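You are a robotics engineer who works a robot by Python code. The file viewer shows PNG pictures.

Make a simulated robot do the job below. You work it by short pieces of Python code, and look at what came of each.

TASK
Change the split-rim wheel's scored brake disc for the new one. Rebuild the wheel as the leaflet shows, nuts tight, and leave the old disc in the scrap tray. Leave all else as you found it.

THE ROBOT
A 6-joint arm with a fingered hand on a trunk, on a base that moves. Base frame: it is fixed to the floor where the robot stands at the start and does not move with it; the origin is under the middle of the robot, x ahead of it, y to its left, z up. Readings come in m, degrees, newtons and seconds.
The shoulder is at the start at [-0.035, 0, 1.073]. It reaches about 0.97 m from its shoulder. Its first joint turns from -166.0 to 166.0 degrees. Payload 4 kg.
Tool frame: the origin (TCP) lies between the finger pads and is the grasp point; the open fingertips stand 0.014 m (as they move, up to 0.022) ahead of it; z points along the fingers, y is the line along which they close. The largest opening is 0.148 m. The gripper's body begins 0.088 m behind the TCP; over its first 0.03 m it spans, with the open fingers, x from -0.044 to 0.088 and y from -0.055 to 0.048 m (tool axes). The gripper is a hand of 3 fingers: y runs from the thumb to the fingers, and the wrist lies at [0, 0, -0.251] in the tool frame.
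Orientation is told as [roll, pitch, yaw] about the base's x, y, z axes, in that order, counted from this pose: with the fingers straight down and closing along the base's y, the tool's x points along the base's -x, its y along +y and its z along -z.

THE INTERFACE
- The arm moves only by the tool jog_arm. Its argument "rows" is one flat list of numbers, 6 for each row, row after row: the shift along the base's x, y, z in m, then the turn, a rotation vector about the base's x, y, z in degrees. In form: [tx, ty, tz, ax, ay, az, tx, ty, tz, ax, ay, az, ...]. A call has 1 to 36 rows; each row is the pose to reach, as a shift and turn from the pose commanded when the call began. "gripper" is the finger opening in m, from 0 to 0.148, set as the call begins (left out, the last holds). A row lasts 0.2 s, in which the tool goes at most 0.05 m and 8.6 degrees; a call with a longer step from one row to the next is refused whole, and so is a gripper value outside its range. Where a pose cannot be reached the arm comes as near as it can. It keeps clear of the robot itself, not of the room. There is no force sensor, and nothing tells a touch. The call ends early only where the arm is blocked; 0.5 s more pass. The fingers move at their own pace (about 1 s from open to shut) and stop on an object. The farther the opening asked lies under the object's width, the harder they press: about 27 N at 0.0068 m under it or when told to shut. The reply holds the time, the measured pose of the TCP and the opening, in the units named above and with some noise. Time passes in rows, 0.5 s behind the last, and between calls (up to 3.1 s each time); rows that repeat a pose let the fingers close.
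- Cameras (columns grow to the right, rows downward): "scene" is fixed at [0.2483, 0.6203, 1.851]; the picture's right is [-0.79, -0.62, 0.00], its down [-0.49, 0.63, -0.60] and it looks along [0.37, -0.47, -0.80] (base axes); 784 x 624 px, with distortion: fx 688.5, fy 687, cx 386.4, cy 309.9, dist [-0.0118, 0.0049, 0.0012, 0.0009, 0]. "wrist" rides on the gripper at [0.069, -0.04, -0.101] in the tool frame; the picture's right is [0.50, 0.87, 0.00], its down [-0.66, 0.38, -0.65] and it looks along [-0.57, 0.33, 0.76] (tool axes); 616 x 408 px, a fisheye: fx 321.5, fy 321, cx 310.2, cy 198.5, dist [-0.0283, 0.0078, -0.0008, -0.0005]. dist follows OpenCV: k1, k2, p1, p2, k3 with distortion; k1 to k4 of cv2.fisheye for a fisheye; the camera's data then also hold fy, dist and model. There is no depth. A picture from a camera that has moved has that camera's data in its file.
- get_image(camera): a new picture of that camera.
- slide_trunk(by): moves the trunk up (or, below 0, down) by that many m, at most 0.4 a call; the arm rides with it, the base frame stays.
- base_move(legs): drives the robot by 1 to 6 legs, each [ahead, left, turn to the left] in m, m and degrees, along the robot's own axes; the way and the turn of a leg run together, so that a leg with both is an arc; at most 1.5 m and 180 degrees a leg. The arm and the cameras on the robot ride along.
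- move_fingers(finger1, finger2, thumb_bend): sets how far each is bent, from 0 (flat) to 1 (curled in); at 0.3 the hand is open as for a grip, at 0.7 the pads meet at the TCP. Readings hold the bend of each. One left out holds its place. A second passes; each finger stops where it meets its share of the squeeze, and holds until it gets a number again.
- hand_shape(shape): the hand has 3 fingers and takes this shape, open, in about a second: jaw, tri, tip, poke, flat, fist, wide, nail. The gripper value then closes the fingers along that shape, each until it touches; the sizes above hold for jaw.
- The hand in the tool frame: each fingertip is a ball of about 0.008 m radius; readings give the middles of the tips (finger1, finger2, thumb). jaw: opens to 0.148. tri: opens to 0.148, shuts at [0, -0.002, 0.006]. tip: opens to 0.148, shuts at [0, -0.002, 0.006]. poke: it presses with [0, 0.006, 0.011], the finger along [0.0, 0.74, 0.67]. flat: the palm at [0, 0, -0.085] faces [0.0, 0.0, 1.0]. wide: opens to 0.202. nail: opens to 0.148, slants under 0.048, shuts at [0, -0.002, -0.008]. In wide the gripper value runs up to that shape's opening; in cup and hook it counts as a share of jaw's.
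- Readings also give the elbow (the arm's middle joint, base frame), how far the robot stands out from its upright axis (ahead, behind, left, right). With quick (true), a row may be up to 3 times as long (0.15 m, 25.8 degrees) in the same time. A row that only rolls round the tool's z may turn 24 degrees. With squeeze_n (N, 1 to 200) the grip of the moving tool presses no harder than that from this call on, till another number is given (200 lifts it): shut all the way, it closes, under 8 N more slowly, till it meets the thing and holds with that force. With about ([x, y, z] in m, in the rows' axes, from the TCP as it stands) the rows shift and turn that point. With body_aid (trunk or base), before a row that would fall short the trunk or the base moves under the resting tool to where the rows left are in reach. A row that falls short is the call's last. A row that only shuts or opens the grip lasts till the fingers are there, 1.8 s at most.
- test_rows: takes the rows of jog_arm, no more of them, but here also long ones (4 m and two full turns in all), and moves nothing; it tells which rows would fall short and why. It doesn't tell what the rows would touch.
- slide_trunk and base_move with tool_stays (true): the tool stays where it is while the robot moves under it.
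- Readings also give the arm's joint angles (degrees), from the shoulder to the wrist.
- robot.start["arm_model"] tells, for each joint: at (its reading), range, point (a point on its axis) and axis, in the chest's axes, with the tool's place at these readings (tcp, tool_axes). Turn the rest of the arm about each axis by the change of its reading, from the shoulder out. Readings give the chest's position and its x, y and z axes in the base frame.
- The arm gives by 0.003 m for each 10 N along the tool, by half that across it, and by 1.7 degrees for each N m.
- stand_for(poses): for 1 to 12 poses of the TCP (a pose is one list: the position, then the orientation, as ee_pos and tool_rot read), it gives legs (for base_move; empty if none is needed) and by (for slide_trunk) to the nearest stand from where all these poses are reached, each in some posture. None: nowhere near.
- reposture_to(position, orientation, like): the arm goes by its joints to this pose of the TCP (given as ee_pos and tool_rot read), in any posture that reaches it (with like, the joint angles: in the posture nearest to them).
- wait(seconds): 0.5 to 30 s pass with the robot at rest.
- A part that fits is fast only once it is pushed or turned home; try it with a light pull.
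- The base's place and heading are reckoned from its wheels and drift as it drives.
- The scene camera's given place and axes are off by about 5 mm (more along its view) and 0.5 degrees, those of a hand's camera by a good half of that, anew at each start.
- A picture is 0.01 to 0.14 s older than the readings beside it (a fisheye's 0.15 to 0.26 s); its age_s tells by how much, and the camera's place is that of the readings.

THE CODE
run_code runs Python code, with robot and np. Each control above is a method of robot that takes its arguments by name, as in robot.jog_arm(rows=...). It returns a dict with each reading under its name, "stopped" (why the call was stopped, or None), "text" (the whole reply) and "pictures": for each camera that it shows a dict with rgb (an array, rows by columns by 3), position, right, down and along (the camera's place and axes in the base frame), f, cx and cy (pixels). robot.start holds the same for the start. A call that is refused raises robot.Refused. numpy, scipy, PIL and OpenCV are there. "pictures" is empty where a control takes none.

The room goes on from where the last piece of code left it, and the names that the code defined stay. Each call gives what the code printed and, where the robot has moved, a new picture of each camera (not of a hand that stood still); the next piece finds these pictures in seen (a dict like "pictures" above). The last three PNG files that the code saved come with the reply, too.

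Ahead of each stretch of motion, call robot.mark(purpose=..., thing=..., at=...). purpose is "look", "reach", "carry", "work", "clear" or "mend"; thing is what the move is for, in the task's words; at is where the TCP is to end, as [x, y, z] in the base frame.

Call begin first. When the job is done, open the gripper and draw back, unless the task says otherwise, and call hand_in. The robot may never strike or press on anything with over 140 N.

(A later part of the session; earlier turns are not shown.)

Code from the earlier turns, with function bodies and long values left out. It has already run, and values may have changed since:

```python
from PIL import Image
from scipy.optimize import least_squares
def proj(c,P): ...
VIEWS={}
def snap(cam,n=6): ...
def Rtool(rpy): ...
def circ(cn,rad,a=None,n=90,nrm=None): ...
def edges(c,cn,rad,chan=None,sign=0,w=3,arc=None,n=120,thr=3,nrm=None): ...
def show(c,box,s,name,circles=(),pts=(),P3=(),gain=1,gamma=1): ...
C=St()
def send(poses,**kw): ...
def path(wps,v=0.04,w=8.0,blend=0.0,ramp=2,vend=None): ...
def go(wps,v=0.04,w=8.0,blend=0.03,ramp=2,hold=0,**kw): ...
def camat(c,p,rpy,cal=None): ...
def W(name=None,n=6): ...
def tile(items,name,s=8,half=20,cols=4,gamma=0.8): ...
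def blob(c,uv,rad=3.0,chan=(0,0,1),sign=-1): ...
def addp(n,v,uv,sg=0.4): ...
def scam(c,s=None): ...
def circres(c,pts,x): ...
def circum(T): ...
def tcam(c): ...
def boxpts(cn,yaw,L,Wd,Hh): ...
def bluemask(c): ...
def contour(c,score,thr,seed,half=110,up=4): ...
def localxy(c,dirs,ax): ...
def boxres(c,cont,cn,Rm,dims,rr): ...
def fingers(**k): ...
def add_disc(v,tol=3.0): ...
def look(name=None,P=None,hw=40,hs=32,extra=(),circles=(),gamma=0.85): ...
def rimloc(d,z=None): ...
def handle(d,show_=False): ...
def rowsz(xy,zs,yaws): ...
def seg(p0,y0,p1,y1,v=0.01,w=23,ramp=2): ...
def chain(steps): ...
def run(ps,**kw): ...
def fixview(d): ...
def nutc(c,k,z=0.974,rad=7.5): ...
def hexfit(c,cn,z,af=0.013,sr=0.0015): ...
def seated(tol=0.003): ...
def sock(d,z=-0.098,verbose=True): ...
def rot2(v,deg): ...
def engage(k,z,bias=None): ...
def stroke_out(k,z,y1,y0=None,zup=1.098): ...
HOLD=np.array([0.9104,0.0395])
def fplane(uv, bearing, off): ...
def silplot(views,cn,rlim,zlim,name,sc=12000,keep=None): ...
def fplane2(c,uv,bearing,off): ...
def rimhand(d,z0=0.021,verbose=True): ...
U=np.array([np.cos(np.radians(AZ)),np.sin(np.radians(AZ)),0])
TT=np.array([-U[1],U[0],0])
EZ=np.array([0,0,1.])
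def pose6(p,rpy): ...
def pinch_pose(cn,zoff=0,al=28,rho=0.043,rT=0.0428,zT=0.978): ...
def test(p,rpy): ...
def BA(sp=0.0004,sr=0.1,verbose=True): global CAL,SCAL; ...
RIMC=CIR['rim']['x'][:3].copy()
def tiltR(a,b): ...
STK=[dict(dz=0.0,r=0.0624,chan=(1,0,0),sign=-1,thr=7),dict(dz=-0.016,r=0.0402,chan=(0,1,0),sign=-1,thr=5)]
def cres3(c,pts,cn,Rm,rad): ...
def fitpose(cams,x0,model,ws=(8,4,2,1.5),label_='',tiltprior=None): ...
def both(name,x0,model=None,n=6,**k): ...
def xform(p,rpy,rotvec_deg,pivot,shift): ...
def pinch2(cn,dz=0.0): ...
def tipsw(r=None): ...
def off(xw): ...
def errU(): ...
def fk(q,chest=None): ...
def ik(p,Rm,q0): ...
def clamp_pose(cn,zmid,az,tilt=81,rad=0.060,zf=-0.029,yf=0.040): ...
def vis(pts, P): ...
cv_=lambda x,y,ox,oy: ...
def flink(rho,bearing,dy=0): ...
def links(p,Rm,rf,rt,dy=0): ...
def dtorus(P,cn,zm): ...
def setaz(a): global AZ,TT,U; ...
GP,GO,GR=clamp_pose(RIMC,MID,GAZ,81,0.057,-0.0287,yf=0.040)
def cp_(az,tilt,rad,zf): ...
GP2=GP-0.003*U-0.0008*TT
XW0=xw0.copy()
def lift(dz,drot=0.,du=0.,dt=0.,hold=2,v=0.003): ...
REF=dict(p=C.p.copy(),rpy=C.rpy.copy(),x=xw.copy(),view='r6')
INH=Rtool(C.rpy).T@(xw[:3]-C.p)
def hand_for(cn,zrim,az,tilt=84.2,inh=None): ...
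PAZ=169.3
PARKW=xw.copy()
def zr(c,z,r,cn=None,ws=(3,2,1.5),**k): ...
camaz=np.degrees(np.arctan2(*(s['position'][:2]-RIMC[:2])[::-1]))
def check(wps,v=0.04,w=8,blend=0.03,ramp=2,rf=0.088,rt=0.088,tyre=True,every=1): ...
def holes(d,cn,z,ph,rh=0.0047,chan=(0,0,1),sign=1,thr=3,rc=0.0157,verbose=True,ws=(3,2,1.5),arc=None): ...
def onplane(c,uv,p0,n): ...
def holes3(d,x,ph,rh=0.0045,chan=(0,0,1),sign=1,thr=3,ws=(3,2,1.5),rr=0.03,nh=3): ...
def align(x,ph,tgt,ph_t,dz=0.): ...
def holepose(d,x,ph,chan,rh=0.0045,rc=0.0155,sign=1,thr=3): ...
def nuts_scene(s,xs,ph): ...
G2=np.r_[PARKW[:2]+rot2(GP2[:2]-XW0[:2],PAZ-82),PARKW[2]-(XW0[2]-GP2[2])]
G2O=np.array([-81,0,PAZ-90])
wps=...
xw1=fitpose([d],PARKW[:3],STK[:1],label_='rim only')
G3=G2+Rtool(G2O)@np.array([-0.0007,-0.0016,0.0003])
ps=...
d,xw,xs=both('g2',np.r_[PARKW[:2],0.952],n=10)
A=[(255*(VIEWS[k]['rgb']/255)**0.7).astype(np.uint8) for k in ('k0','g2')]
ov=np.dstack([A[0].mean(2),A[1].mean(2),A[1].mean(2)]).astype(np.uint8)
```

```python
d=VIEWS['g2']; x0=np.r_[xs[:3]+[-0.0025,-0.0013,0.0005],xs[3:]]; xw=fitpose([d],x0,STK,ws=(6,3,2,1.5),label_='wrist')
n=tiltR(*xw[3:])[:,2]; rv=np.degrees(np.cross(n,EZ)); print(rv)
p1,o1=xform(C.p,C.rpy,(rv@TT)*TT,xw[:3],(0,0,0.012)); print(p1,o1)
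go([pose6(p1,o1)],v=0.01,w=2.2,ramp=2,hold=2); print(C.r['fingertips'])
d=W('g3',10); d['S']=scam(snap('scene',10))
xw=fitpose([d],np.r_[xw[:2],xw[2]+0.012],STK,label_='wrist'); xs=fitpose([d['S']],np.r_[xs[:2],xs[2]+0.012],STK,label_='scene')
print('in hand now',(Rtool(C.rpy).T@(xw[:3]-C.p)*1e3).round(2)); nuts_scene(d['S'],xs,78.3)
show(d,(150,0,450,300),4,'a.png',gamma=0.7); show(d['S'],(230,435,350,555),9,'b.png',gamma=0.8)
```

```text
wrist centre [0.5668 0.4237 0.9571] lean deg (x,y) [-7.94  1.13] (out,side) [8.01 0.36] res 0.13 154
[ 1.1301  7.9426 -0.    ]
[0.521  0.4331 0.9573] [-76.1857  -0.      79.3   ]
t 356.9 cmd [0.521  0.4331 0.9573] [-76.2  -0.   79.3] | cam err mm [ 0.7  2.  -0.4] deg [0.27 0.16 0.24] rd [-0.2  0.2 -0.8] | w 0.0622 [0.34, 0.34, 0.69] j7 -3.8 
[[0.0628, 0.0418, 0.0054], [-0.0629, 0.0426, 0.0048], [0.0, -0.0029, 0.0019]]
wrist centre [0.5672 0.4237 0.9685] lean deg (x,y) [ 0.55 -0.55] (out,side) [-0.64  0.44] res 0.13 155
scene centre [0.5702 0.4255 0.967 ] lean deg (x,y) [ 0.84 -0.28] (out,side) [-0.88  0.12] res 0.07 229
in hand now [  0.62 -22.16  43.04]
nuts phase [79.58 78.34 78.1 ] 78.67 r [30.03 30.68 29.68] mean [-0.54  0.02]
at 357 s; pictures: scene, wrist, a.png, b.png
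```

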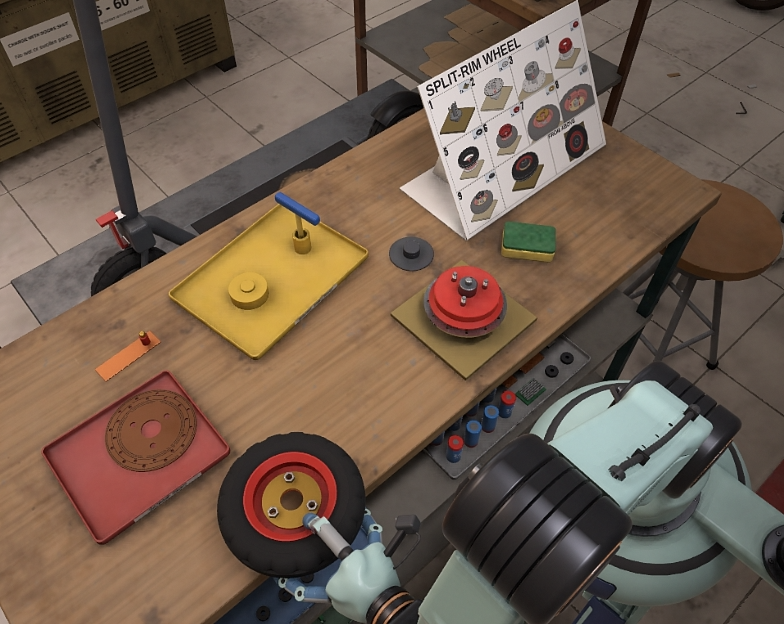

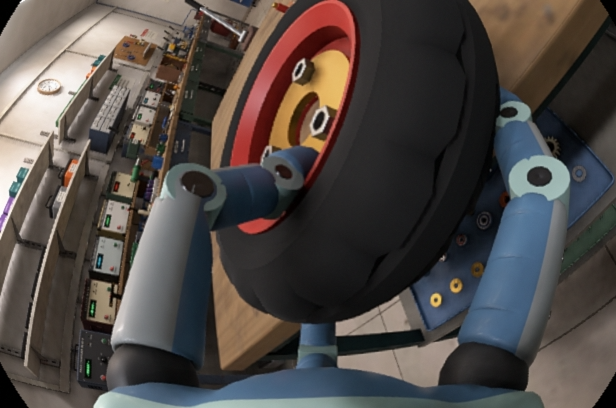

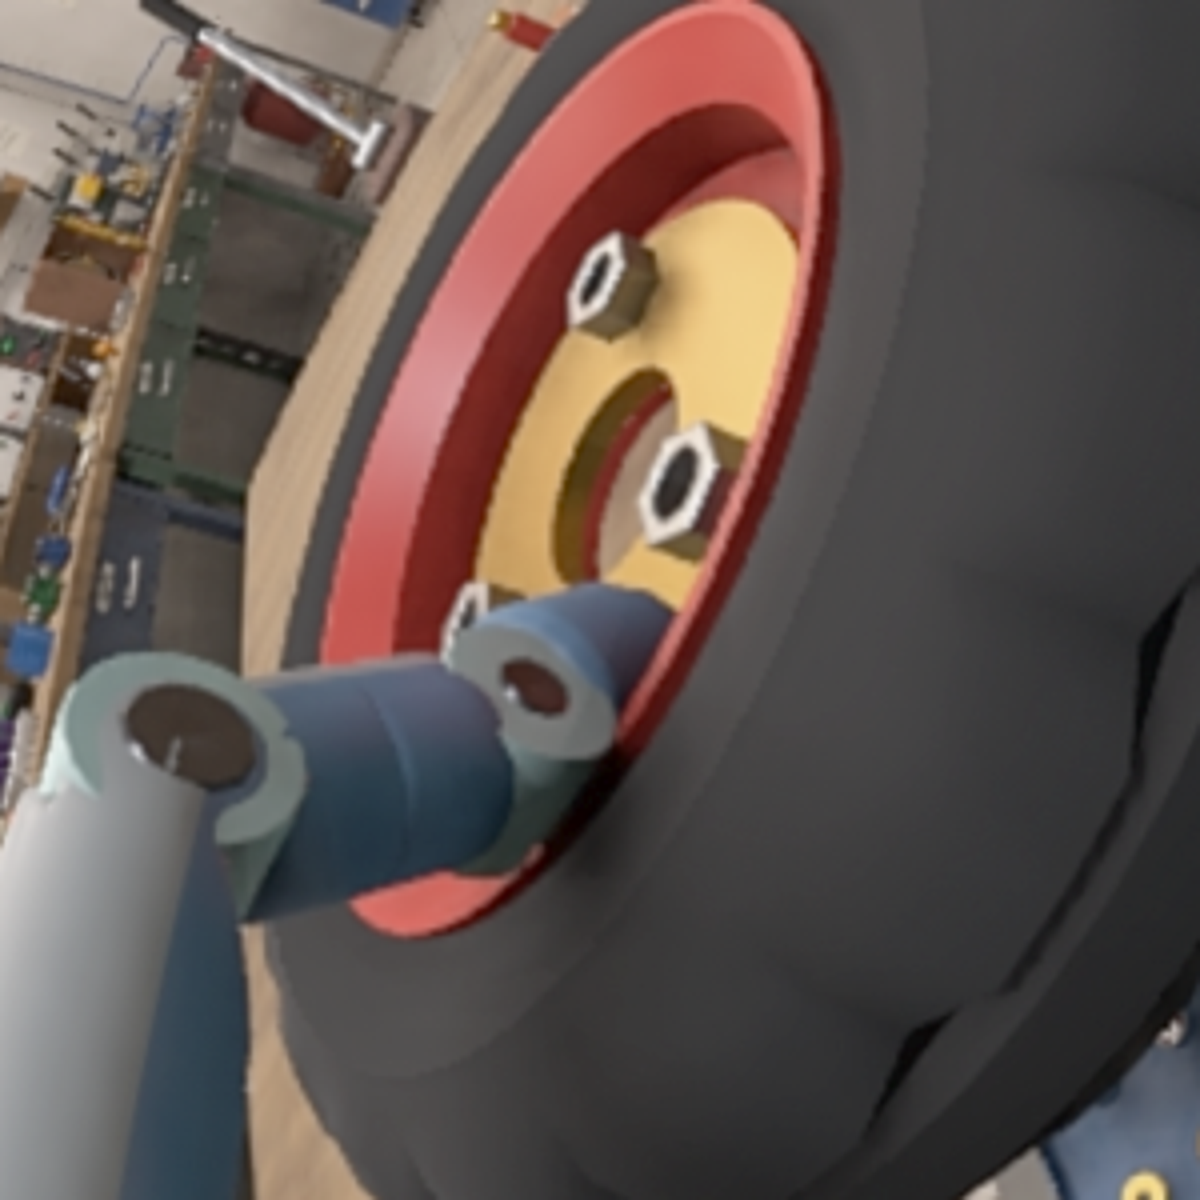

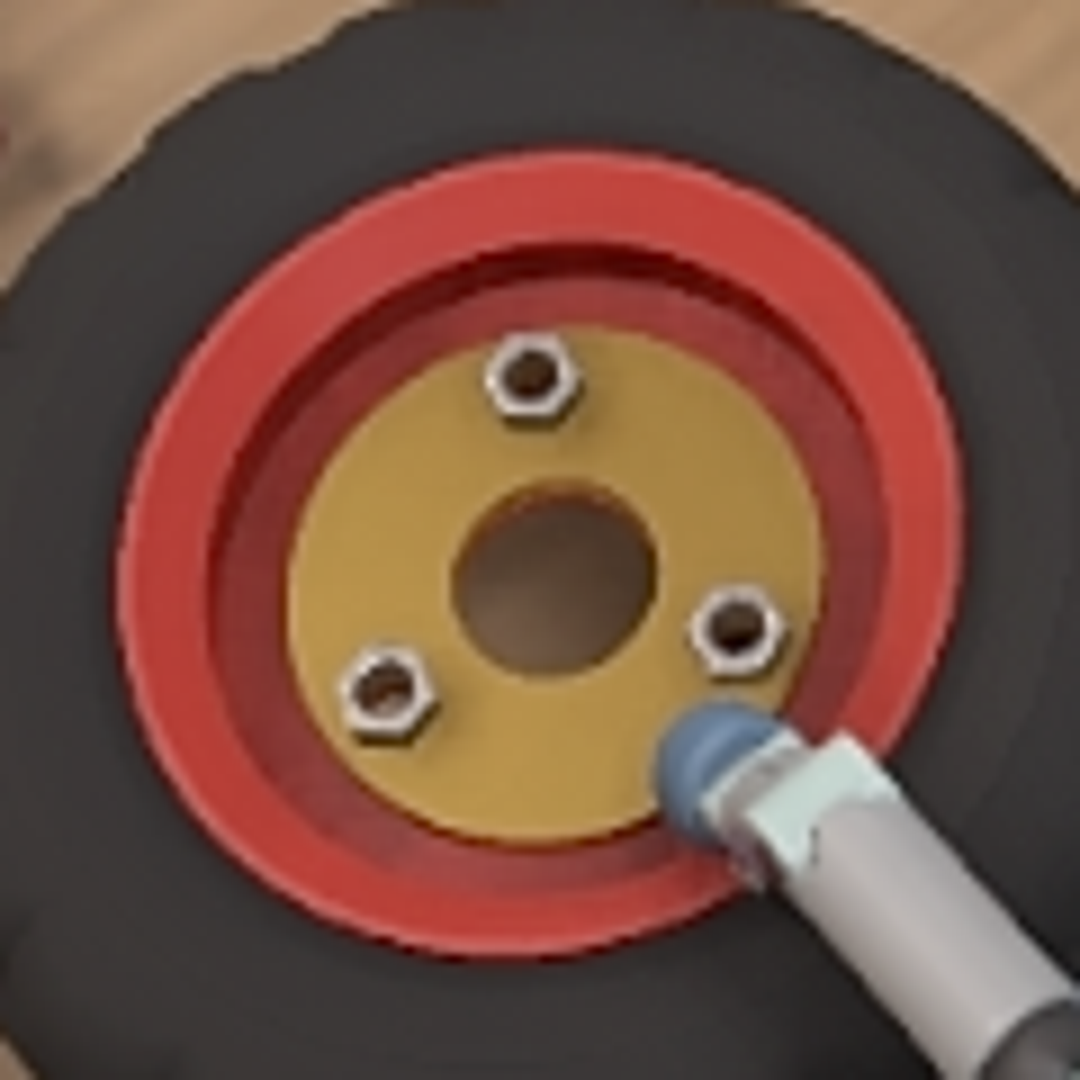

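```python
INH2=Rtool(C.rpy).T@(xw[:3]-C.p); TL=76.9; WAZ=81.55; cw=np.array([0.5826,-0.0146]); cp0=xw[:2].copy()
hf=lambda c,z,az:pose6(*hand_for(c,z,az,TL,INH2))
wp=[hf(cp0+(cw-cp0)*0.06,1.0,PAZ-3)]
for s_,z_ in ((0.3,1.035),(0.55,1.062)): wp.append(hf(cp0+(cw-cp0)*s_,z_,PAZ+(WAZ-PAZ)*s_))
wp+=[hf(cw,1.066,WAZ),hf(cw,1.04,WAZ)]
ps=check(wp,v=0.022,w=4.2,blend=0.015,ramp=3,tyre=False,every=3)
test(*hand_for(cw,0.984,WAZ,TL,INH2))
robot.mark(purpose='carry',thing='tyre with upper rim, ring and nuts',at=list(map(float,hand_for(cw,0.984,WAZ,TL,INH2)[0])))
go(wp,v=0.022,w=4.2,blend=0.015,ramp=3,hold=1); setaz(WAZ); print(C.r['fingertips'])
d=W('g4',10); xw=fitpose([d],np.r_[cw,1.04],STK,label_='wrist'); xw1=fitpose([d],np.r_[cw,1.04],STK[:1],label_='rim only')
show(d,(0,0,616,408),2.5,'a.png',gamma=0.7)
```

```text
[0.521 0.429 0.963] [-76.  -0.  79.] [  2.  37. 131. -87.  76.  -4.] 0.0 tyre  low 0.911
[0.526 0.388 0.997] [-77.   0.  71.] [  4.  32. 134. -81.  77.  -7.] 0.0 tyre  low 0.945
[0.532 0.341 1.015] [-77.   0.  58.] [  9.  29. 133. -72.  79. -11.] 0.0 tyre  low 0.964
[0.54  0.289 1.032] [-77.   0.  46.] [ 15.  27. 132. -66.  80. -14.] 0.0 tyre  low 0.98
[0.55  0.233 1.047] [-77.   0.  33.] [ 24.  25. 132. -62.  82. -16.] 0.0 tyre  low 0.996
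[0.562 0.174 1.051] [-77.   0.  21.] [ 35.  25. 131. -59.  82. -18.] 0.0 tyre  low 1.0
[0.574 0.113 1.052] [-77.   0.   8.] [ 47.  27. 127. -58.  82. -20.] 0.0 tyre  low 1.001
[0.586 0.053 1.054] [-77.   0.  -4.] [ 58.  31. 122. -57.  83. -24.] 0.0 tyre  low 1.002
[0.59  0.032 1.028] [-77.   0.  -8.] [ 62.  36. 119. -56.  82. -22.] 0.0 tyre  low 0.977
25 every row is in reach
fingertips at the last pose, as now bent (base frame): [[0.528, 0.046, 0.986], [0.653, 0.027, 0.986], [0.59, 0.029, 1.03]]
every row is in reach
fingertips at the last pose, as now bent (base frame): [[0.528, 0.046, 0.93], [0.653, 0.027, 0.93], [0.59, 0.029, 0.974]]
t 362.4 cmd [0.5901 0.0317 1.0282] [-76.9   0.   -8.5] | cam err mm [ 3.   0.7 -0.4] deg [ 0.77 -0.51  0.07] rd [1.  0.7 0.1] | w 0.0614 [0.34, 0.34, 0.69] j7 -22.0 
[[0.0616, 0.0405, 0.0054], [-0.0624, 0.0407, 0.0056], [-0.0002, -0.0044, 0.002]]
wrist centre [ 0.5832 -0.0155  1.0369] lean deg (x,y) [-1.14 -3.11] (out,side) [-3.24  0.67] res 0.1 144
rim only centre [ 0.5833 -0.0155  1.0369] lean deg (x,y) [-1.16 -3.1 ] (out,side) [-3.24  0.7 ] res 0.09 97
at 362 s; pictures: scene, wrist, a.png
```

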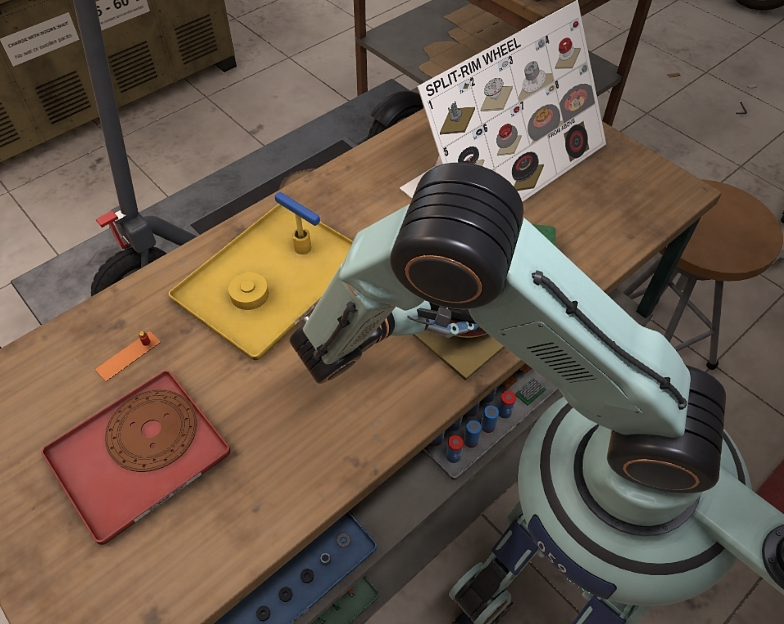

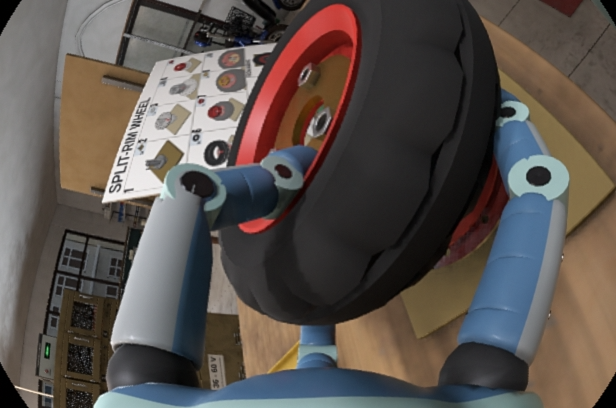

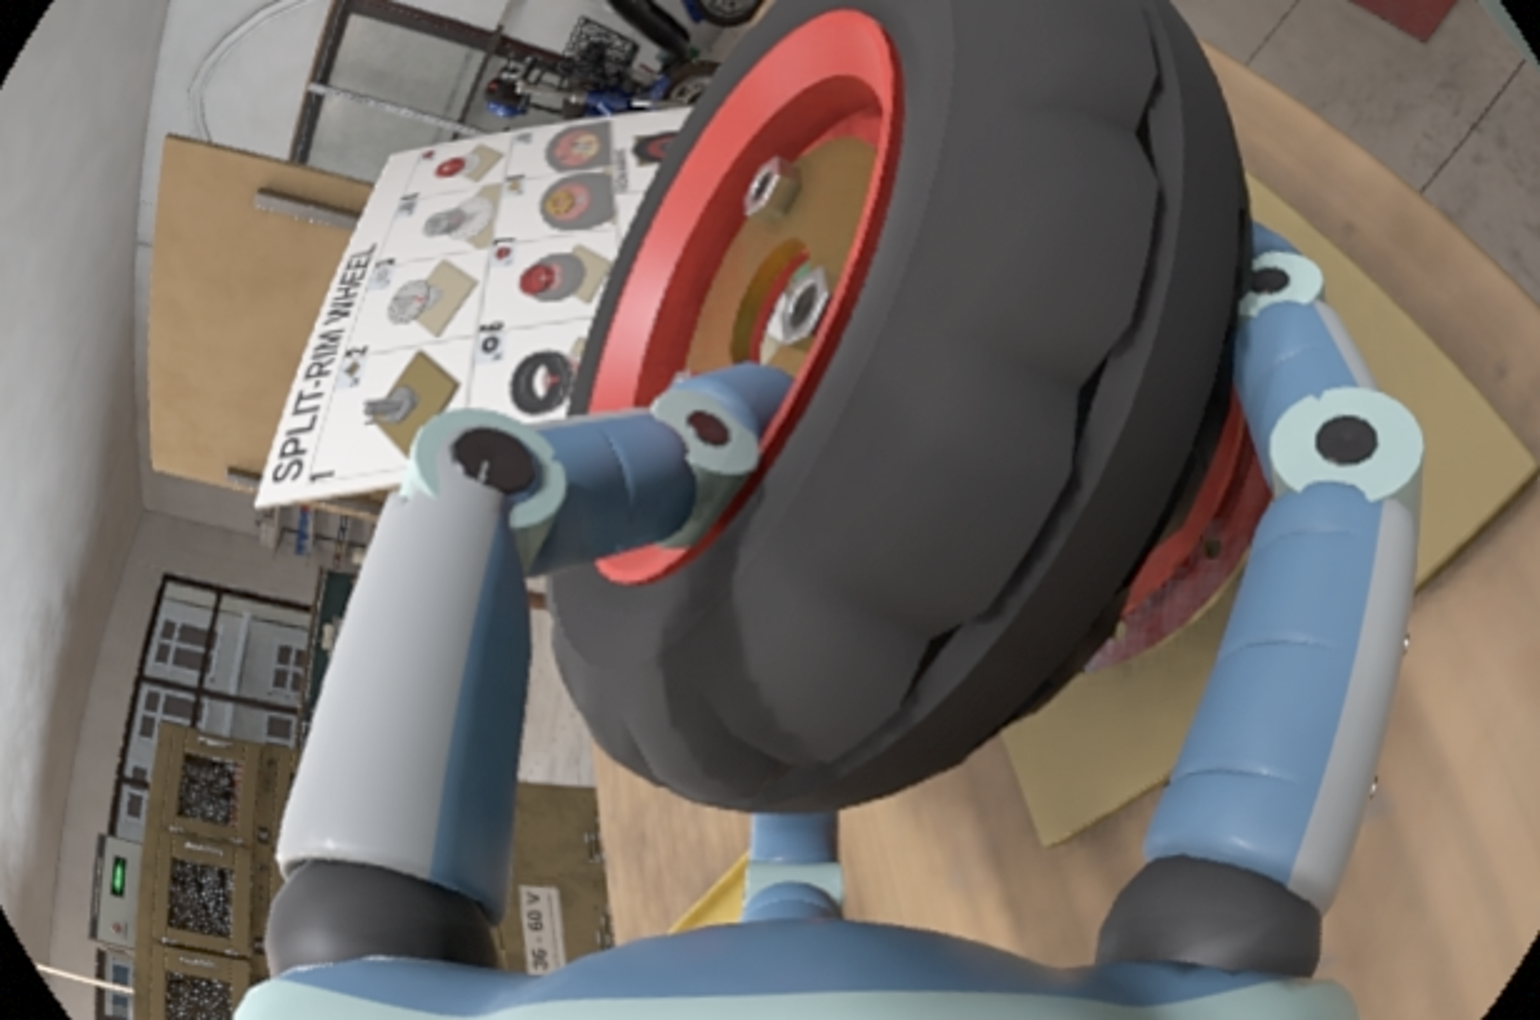

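```python
def nuts_wrist(d,x,ph,ks=(1,2),dz=-0.0095,dbg=None):
    Rm=tiltR(*x[3:]); n=Rm[:,2]; o=x[:3]+dz*n; res=[]; cs=[]
    for k in ks:
        a=np.radians(ph+120*k); h=o+Rm@(0.03*np.array([np.cos(a),np.sin(a),0]))
        for w in (3,2,1.5,1.2):
            pts=edges(d,h,0.0036,w=w,chan=(0,0.5,0.5),sign=1,thr=4,n=40,nrm=Rm); 
            def f(c):
                cc=o+Rm@np.r_[c[:2],0]; uv=proj(d,circ(cc,c[2],np.linspace(0,2*np.pi,200),nrm=Rm)); return np.linalg.norm(pts[:,None]-uv[None],axis=2).min(1)
            q=least_squares(f,np.r_[((h-o)@Rm)[:2],0.0036],loss='cauchy',f_scale=0.4,x_scale=1e-3,diff_step=None); h=o+Rm@np.r_[q.x[:2],0]
        res.append(((np.degrees(np.arctan2(q.x[1],q.x[0]))-120*k-ph+180)%360-180+ph,np.hypot(*q.x[:2])*1e3,q.x[2]*1e3,np.median(q.fun),len(pts))); cs.append(h)
    print(np.round(res,2).tolist()); return cs
items=[]
for k,ph,x0 in (('g0',78.3,np.r_[PARKW[:3],0,0]),('g3',78.6,np.r_[0.5672,0.4237,0.9685,0,0]),('g4',-9,xw),('r6',-9,REF['x'])):
    dd=VIEWS[k]; x_=fitpose([dd],x0,STK,label_=k); cs=nuts_wrist(dd,x_,ph); items+=[(dd,proj(dd,c)[0]) for c in cs]
tile(items,'a.png',s=9,half=20,cols=4)
```

```text
g0 centre [0.5763 0.4222 0.9295] lean deg (x,y) [-0.02 -0.17] (out,side) [-0.17 -0.01] res 0.11 177
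[[78.64, 31.15, 3.98, 0.22, 37.0], [75.86, 29.43, 3.79, 0.18, 40.0]]
g3 centre [0.5672 0.4237 0.9685] lean deg (x,y) [ 0.55 -0.55] (out,side) [-0.47 -0.62] res 0.13 155
[[78.96, 31.25, 4.09, 0.11, 32.0], [76.5, 29.76, 3.87, 0.19, 40.0]]
g4 centre [ 0.5832 -0.0155  1.0369] lean deg (x,y) [-1.14 -3.11] (out,side) [-3.24  0.67] res 0.1 144
[[-8.38, 31.78, 3.94, 0.14, 38.0], [-11.63, 29.0, 3.62, 0.18, 40.0]]
r6 centre [ 0.5826 -0.0146  1.001 ] lean deg (x,y) [-0.23  0.51] (out,side) [0.47 0.3 ] res 0.1 127
[[-9.12, 31.46, 3.7, 0.3, 40.0], [-12.14, 28.72, 3.57, 0.25, 40.0]]
at 362 s; pictures: a.png
```

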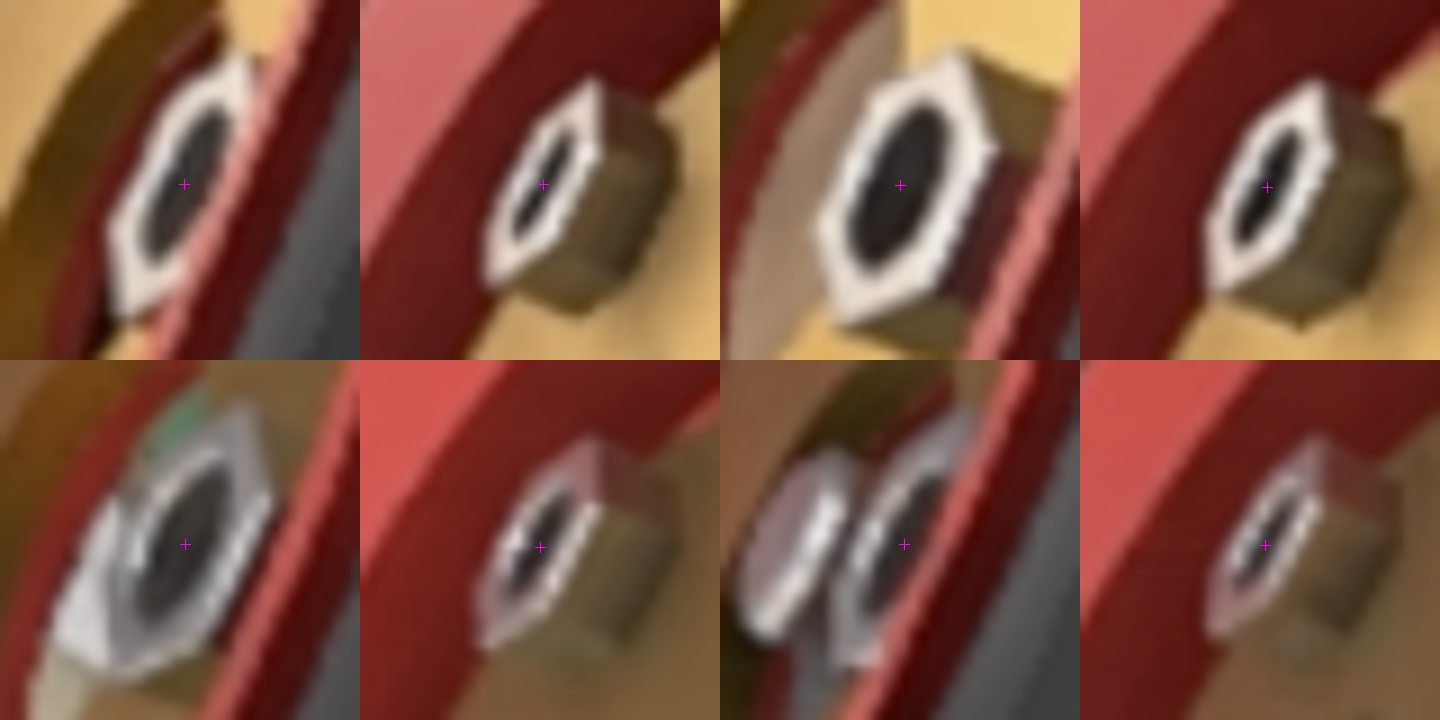

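```python
def align2(x,tgt,z,lean=(0.4,0.3),dyaw=0.):
    n=tiltR(*x[3:])[:,2]; nt=EZ+np.radians(lean[0])*U+np.radians(lean[1])*TT; nt/=np.linalg.norm(nt)
    return xform(C.p,C.rpy,np.degrees(np.cross(n,nt))+[0,0,dyaw],x[:3],np.r_[np.array(tgt)-x[:2],z-x[2]])
pa,oa=align2(xw,cw,1.028,lean=(0.8,0.3),dyaw=-0.4); pb=pa-[0,0,0.0215]; print(pa,oa)
go([pose6(pa,oa),pose6(pb,oa)],v=0.008,w=1.6,ramp=1,blend=0.003,hold=2); print(C.r['fingertips'])
d=W('g5',10); xw=fitpose([d],np.r_[cw,1.0065],STK,label_='wrist'); cs=nuts_wrist(d,xw,-9)
show(d,(230,30,400,190),8,'a.png',gamma=0.7,P3=[np.r_[RIMC[:2],0.9863]])
```

```text
[0.5897 0.0319 1.0159] [-80.9402   0.3559  -8.8891]
t 364.0 cmd [0.5897 0.0319 0.9944] [-80.9   0.4  -8.9] | cam err mm [ 1.3  0.1 -2.8] deg [0.14 0.05 0.  ] rd [ 0.7  0.5 -0.4] | w 0.0612 [0.34, 0.34, 0.69] j7 -17.7 
[[0.0616, 0.0405, 0.0054], [-0.0624, 0.0407, 0.0056], [-0.0002, -0.0031, 0.002]]
wrist centre [ 0.5831 -0.0151  1.0047] lean deg (x,y) [-0.69 -0.91] (out,side) [-1.    0.54] res 0.1 152
[[-8.35, 31.77, 3.9, 0.1, 38.0], [-10.99, 28.89, 3.6, 0.27, 40.0]]
at 364 s; pictures: scene, wrist, a.png
```

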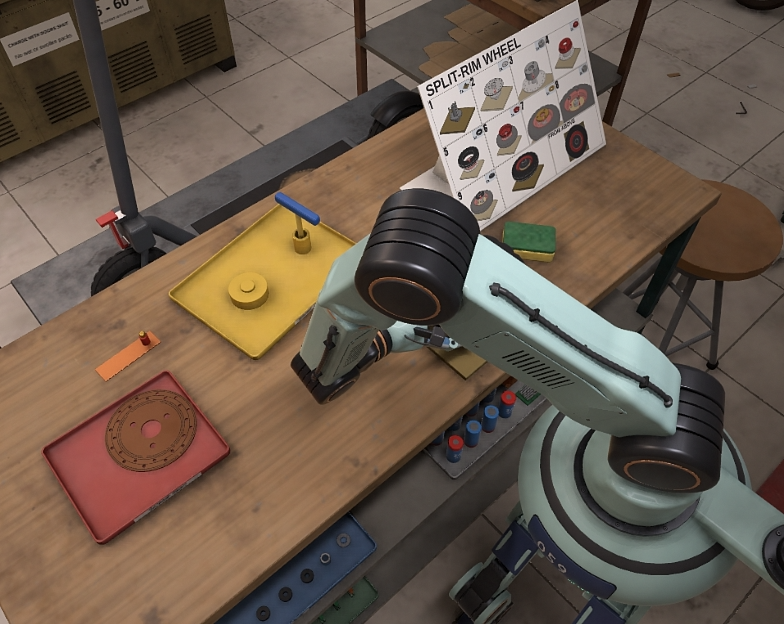

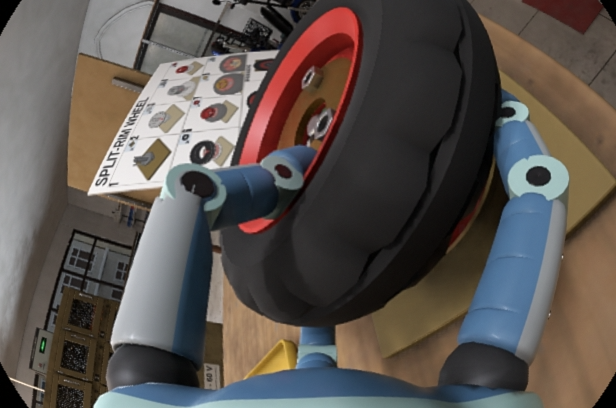

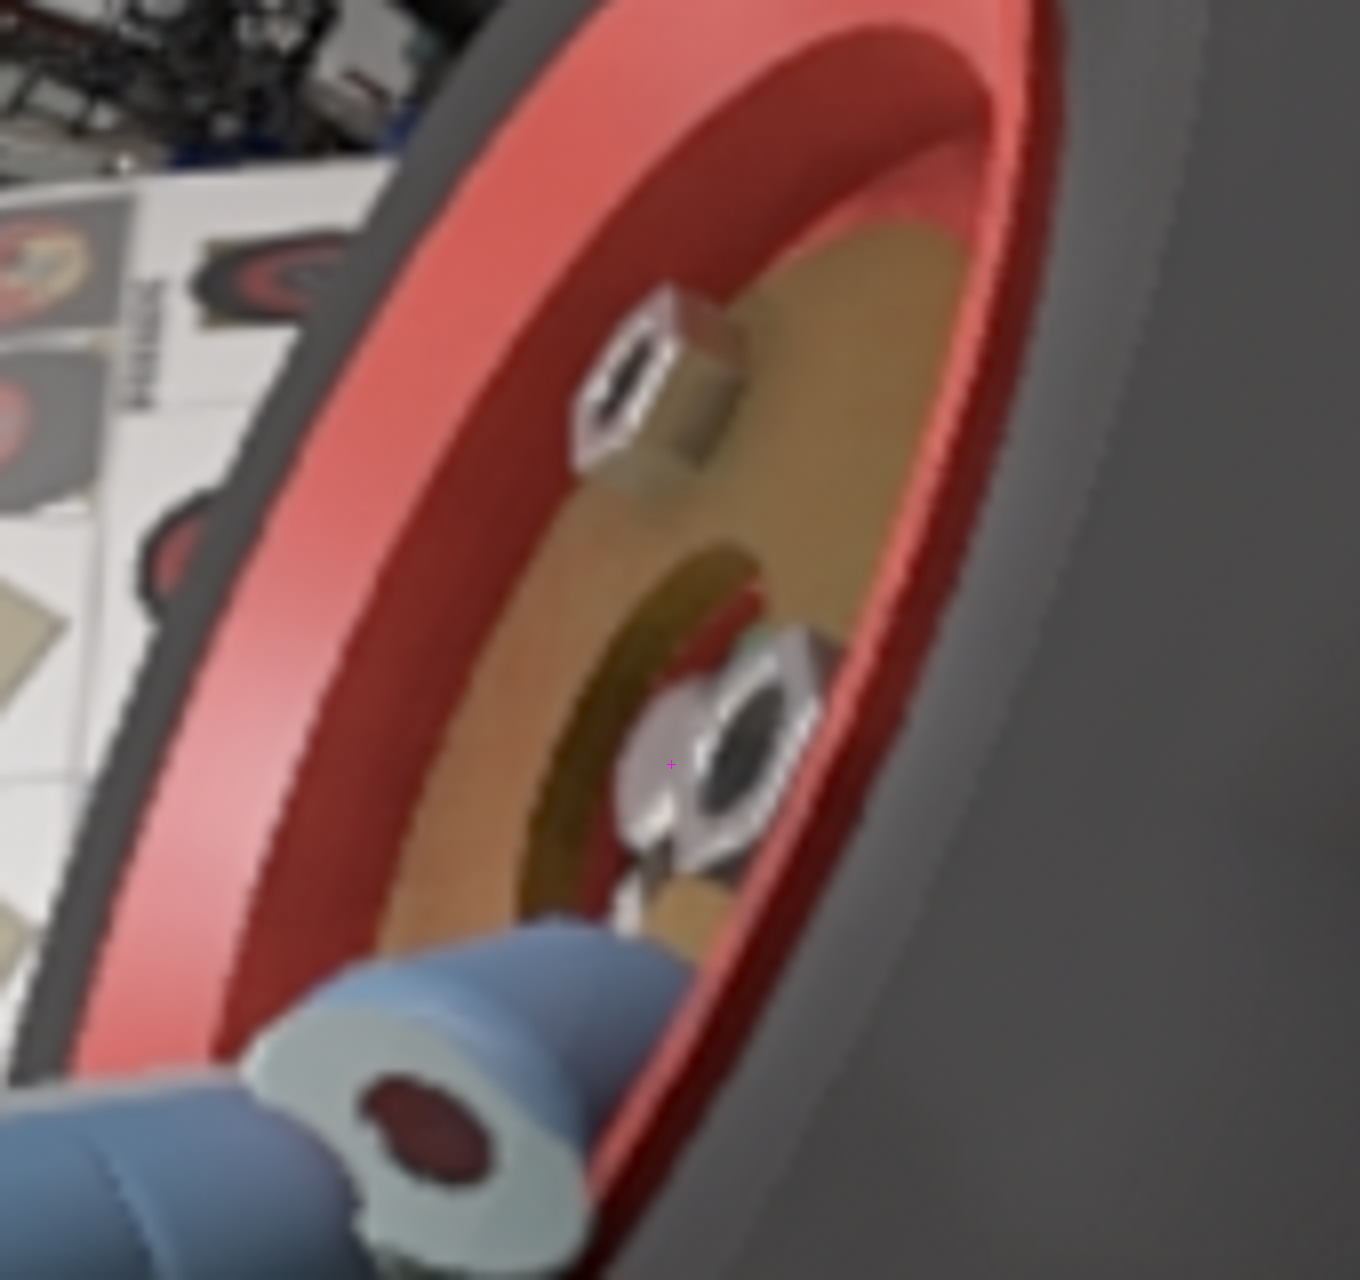

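```python
pa,oa=align2(xw,cw,1.0047,lean=(0.7,0.3),dyaw=-0.8); xc=np.r_[cw,1.0047]
ps=[(pa,oa)]
for dz,dr in ((0.002,0.15),(0.0045,0.3),(0.007,0.45),(0.009,0.6),(0.009,0.7),(0.009,0.8)):
    ps.append(xform(pa,oa,dr*TT,xc-[0,0,0.02],(0,0,-dz+0.0005*dr)))
send(ps); print(C.r['fingertips']); errU()
d=W('g6',10); xw=fitpose([d],np.r_[cw,0.996],STK,label_='wrist'); cs=nuts_wrist(d,xw,-9)
show(d,(230,30,400,190),8,'a.png',gamma=0.7,P3=[np.r_[RIMC[:2],0.9863]])
```

```text
t 365.5 cmd [0.5898 0.0321 0.9838] [-83.4   0.6  -9.7] | cam err mm [ 2.4  0.6 -2.1] deg [0.29 0.15 0.19] rd [-0.5  0.2  0.2] | w 0.0597 [0.35, 0.35, 0.7] j7 -16.5 
[[0.0618, 0.0403, 0.0061], [-0.062, 0.0405, 0.006], [-0.0007, -0.0023, 0.001]]
err (out,side,up): cam [ 0.9 -2.3 -2.1] rd [0.2 0.5 0.2] roll rd 0.04
wrist centre [ 0.5825 -0.0137  0.9959] lean deg (x,y) [0.06 0.94] (out,side) [0.94 0.08] res 0.1 140
[[-9.43, 31.63, 3.89, 0.13, 37.0], [-12.55, 28.89, 3.68, 0.17, 40.0]]
at 366 s; pictures: scene, wrist, a.png
```

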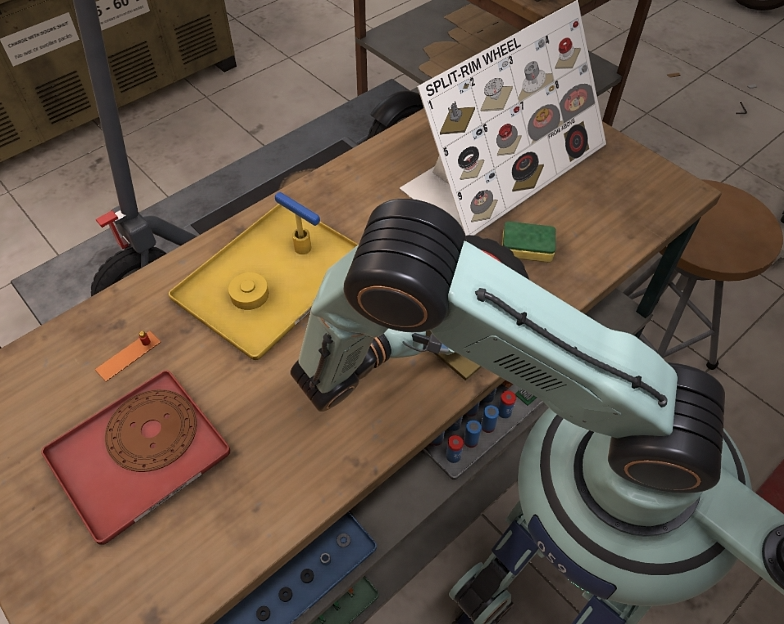

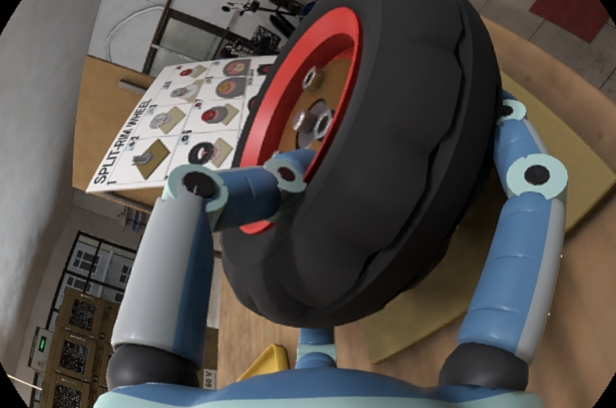

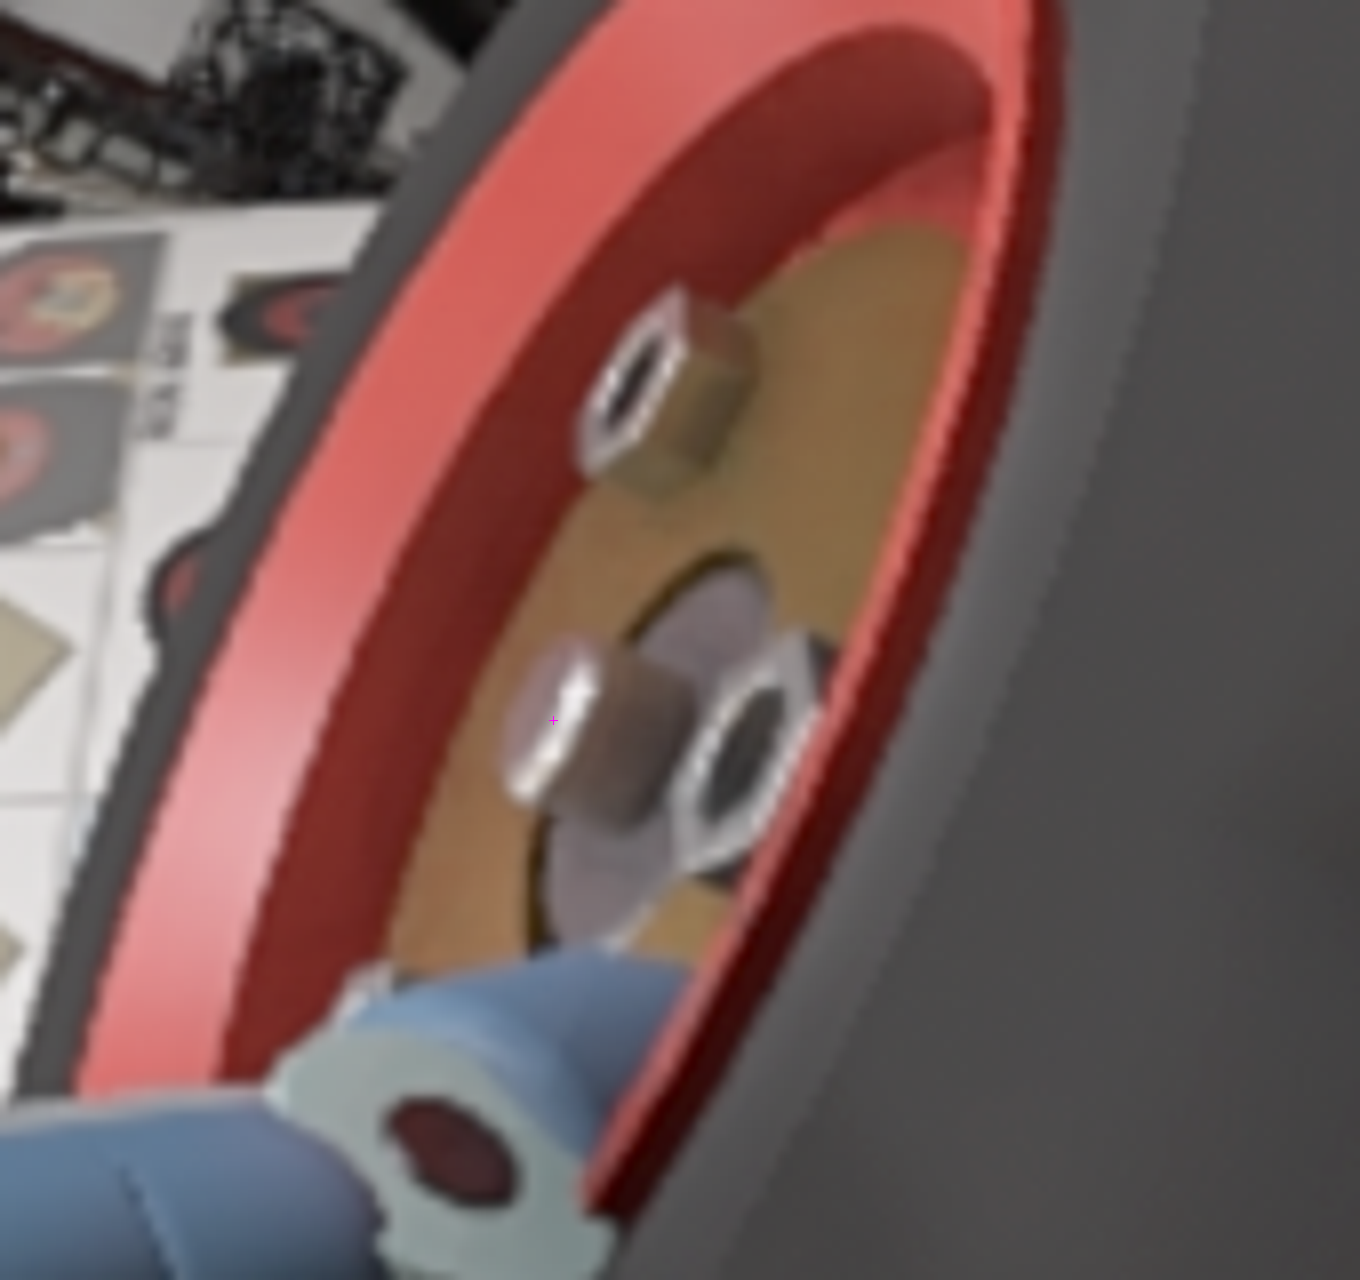

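```python
pa,oa=C.p.copy(),C.rpy.copy(); xc=xw[:3].copy(); ps=[]
for dz,dr in ((0.002,-0.1),(0.0045,-0.2),(0.007,-0.3),(0.0095,-0.4),(0.012,-0.5),(0.0135,-0.6),(0.0135,-0.6),(0.0135,-0.6)):
    ps.append(xform(pa,oa,dr*TT,xc-[0,0,0.02],(0,0,-dz)))
send(ps); print(C.r['fingertips']); errU()
d=W('g7',10); xw=fitpose([d],np.r_[cw,0.9845],STK,label_='wrist')
show(d,(230,30,400,190),8,'a.png',gamma=0.7,P3=[np.r_[RIMC[:2],0.9863]])
```

```text
t 367.2 cmd [0.5898 0.032  0.9708] [-82.8   0.6  -9.7] | cam err mm [ 2.3 -0.2 -1.2] deg [ 0.33 -0.02  0.29] rd [-0.2 -0.5 -0.5] | w 0.0588 [0.35, 0.35, 0.7] j7 -15.6 
[[0.0615, 0.0385, 0.0057], [-0.0622, 0.0386, 0.0057], [-0.0007, -0.0023, 0.001]]
err (out,side,up): cam [ 0.2 -2.3 -1.2] rd [-0.5  0.1 -0.5] roll rd 0.14
wrist centre [ 0.5823 -0.0148  0.983 ] lean deg (x,y) [0.09 0.78] (out,side) [0.78 0.02] res 0.09 120
at 367 s; pictures: scene, wrist, a.png
```

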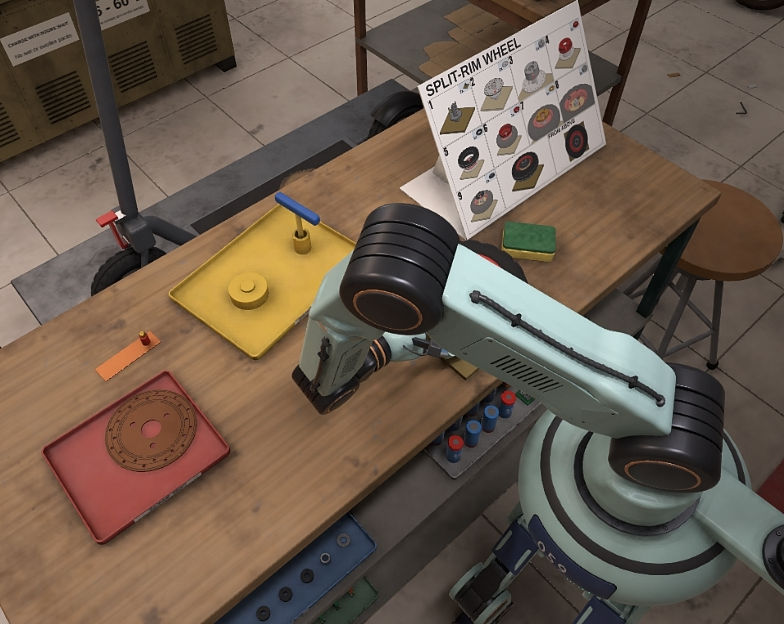

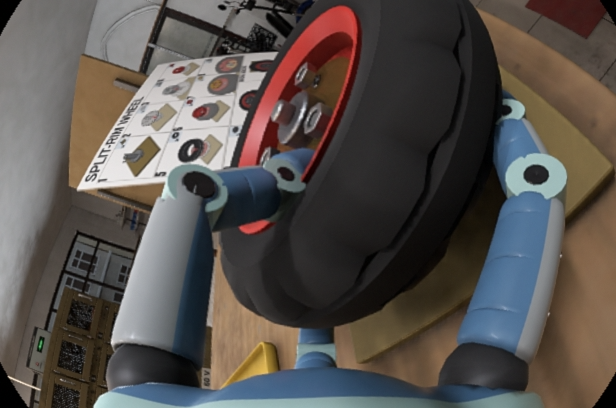

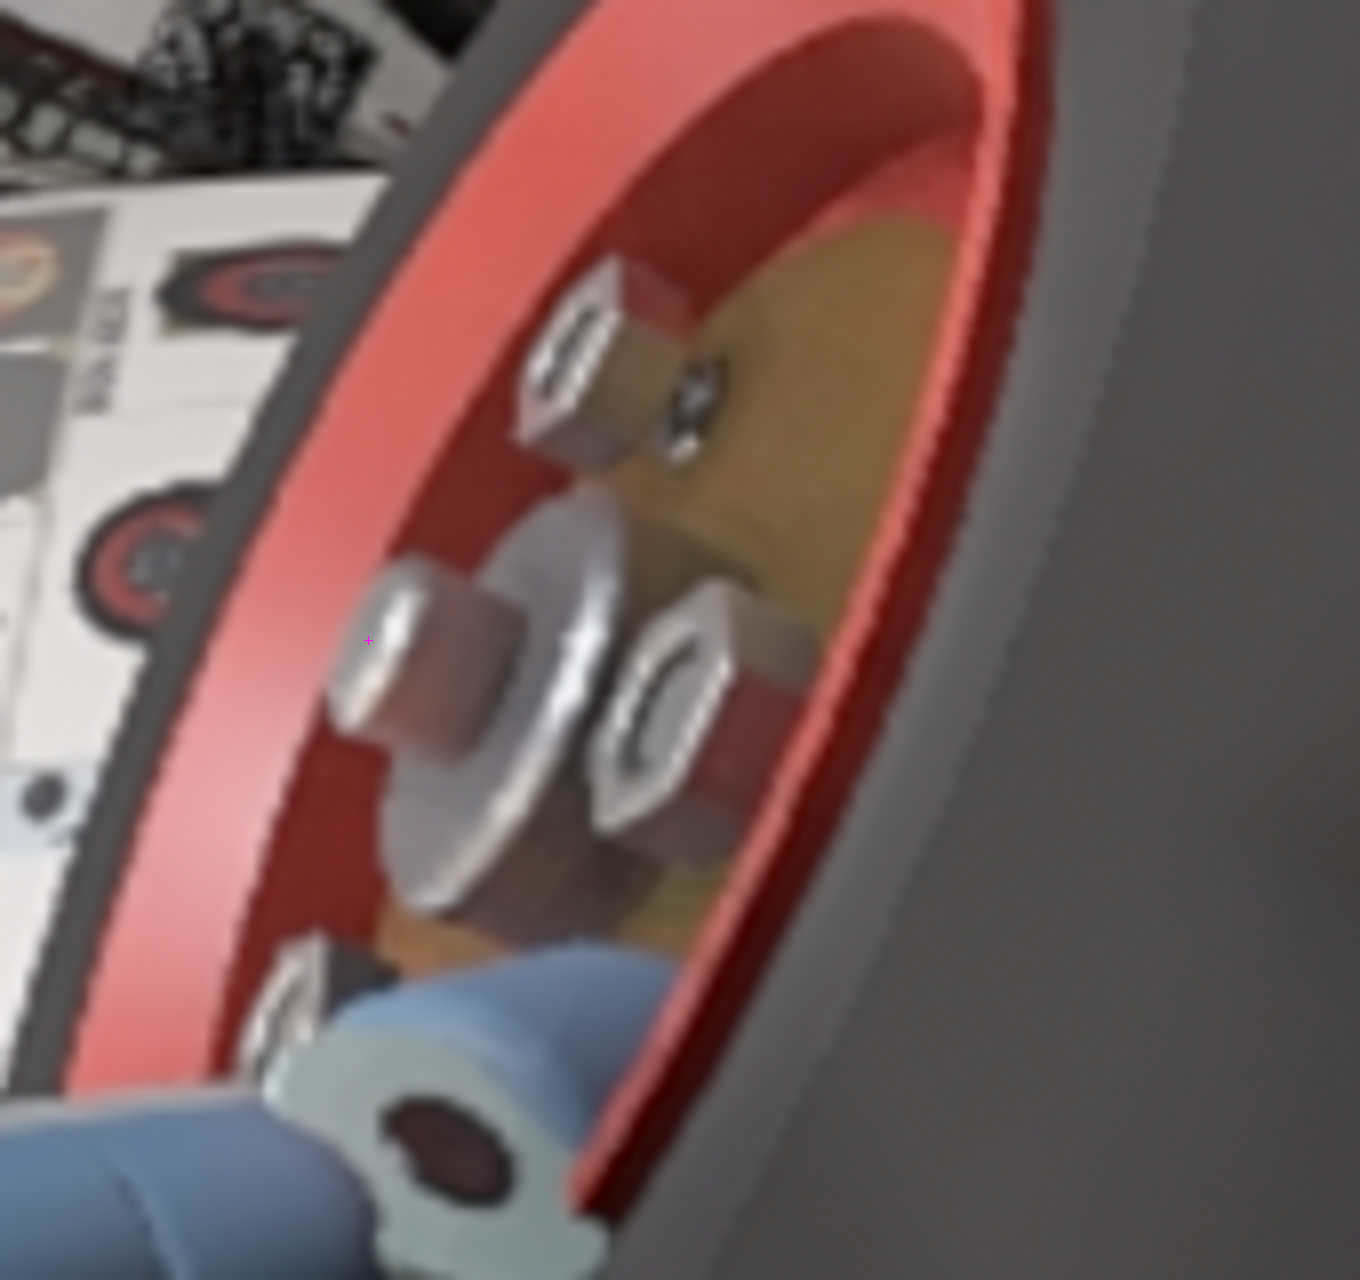

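```python
robot.mark(purpose='clear',thing='tyre with upper rim, ring and nuts',at=list(map(float,C.p+0.052*U)))
r=fingers(finger1=0.24,finger2=0.24,thumb_bend=0.42)
d=W('g8',8); xw=fitpose([d],np.r_[cw,0.9845],STK,label_='wrist')
show(d,(230,30,400,190),7,'a.png',gamma=0.7,P3=[np.r_[RIMC[:2],0.9863]])
s=scam(snap('scene',8)); print(HOLD)
show(s,(265,180,335,260),10,'b.png',P3=[[0.9104,0.0395,0.99],[0.9104+0.05,0.0395,0.99],[0.9104-0.05,0.0395,0.99]])
w1=C.p+0.054*U+[0,0,0.003]
wps=[pose6(w1,C.rpy),(0.635,0.115,1.04,-6,-62,0),(0.78,0.08,1.06,-2,-22,0),(0.90,0.042,1.04,0,-1,0),(0.9104,0.0395,1.018,0,0,0)]
ps=path(wps,0.04,8,0.03,2)
for p,o in ps:
    L=links(p,Rtool(o),0.088,0.057); print(p.round(3),o.round(0),round(min(dtorus(l,RIMC,0.96).min() for l in L)*1e3,1))
check(wps,tyre=False,every=4);
```

```text
t 368.5 cmd [0.5898 0.032  0.9708] [-82.8   0.6  -9.7] | cam err mm [ 1.8  0.2 -1.5] deg [-0.04  0.2   0.22] rd [0.6 0.7 0.2] | w 0.1135 [0.24, 0.24, 0.39] j7 -15.6 
[[0.0763, 0.0451, 0.0022], [-0.0774, 0.045, 0.0029], [0.0, -0.057, 0.0067]]
wrist centre [ 0.5824 -0.0138  0.9842] lean deg (x,y) [-0.2   0.29] (out,side) [0.26 0.24] res 0.12 158
[0.9104 0.0395]
[0.593 0.051 0.972] [-83.   1. -10.] 9.1
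[0.602 0.085 0.982] [-80.   0.  -9.] 24.6
[0.616 0.1   1.006] [-73.   0.  -8.] 32.5
[0.631 0.109 1.028] [-65.   0.  -7.] 46.3
[0.652 0.11  1.041] [-58.   0.  -6.] 55.3
[0.679 0.104 1.046] [-50.   0.  -5.] 59.2
[0.706 0.098 1.05 ] [-42.   0.  -4.] 66.3
[0.734 0.091 1.054] [-35.   0.  -3.] 77.2
[0.762 0.084 1.057] [-27.   0.  -3.] 91.2
[0.795 0.075 1.057] [-19.   0.  -2.] 107.3
[0.831 0.064 1.051] [-13.   0.  -1.] 124.7
[0.867 0.052 1.045] [-7.  0. -1.] 146.0
[0.902 0.042 1.035] [-1.  0. -0.] 167.5
[0.91  0.04  1.018] [0. 0. 0.] 169.6
[0.593 0.051 0.972] [-83.   1. -10.] [ 59.  48. 113. -54.  86. -17.] 0.0 tyre  low 0.919
[0.652 0.11  1.041] [-58.   0.  -6.] [ 60.  30. 107. -44.  77. -38.] 0.0 tyre  low 0.994
[0.762 0.084 1.057] [-27.   0.  -3.] [ 77.  30.  88. -22.  65. -72.] 0.0 tyre  low 1.026
[0.902 0.042 1.035] [-1.  0. -0.] [  91.   58.   40.    7.   82. -100.] 0.0 tyre  low 1.023
[0.91  0.04  1.018] [0. 0. 0.] [  91.   61.   36.    8.   83. -100.] 0.0 tyre  low 1.007
14 every row is in reach
fingertips at the last pose, as now bent (base frame): [[0.833, 0.084, 1.016], [0.987, 0.085, 1.015], [0.91, -0.017, 1.012]]
at 368 s; pictures: scene, wrist, a.png, b.png
```

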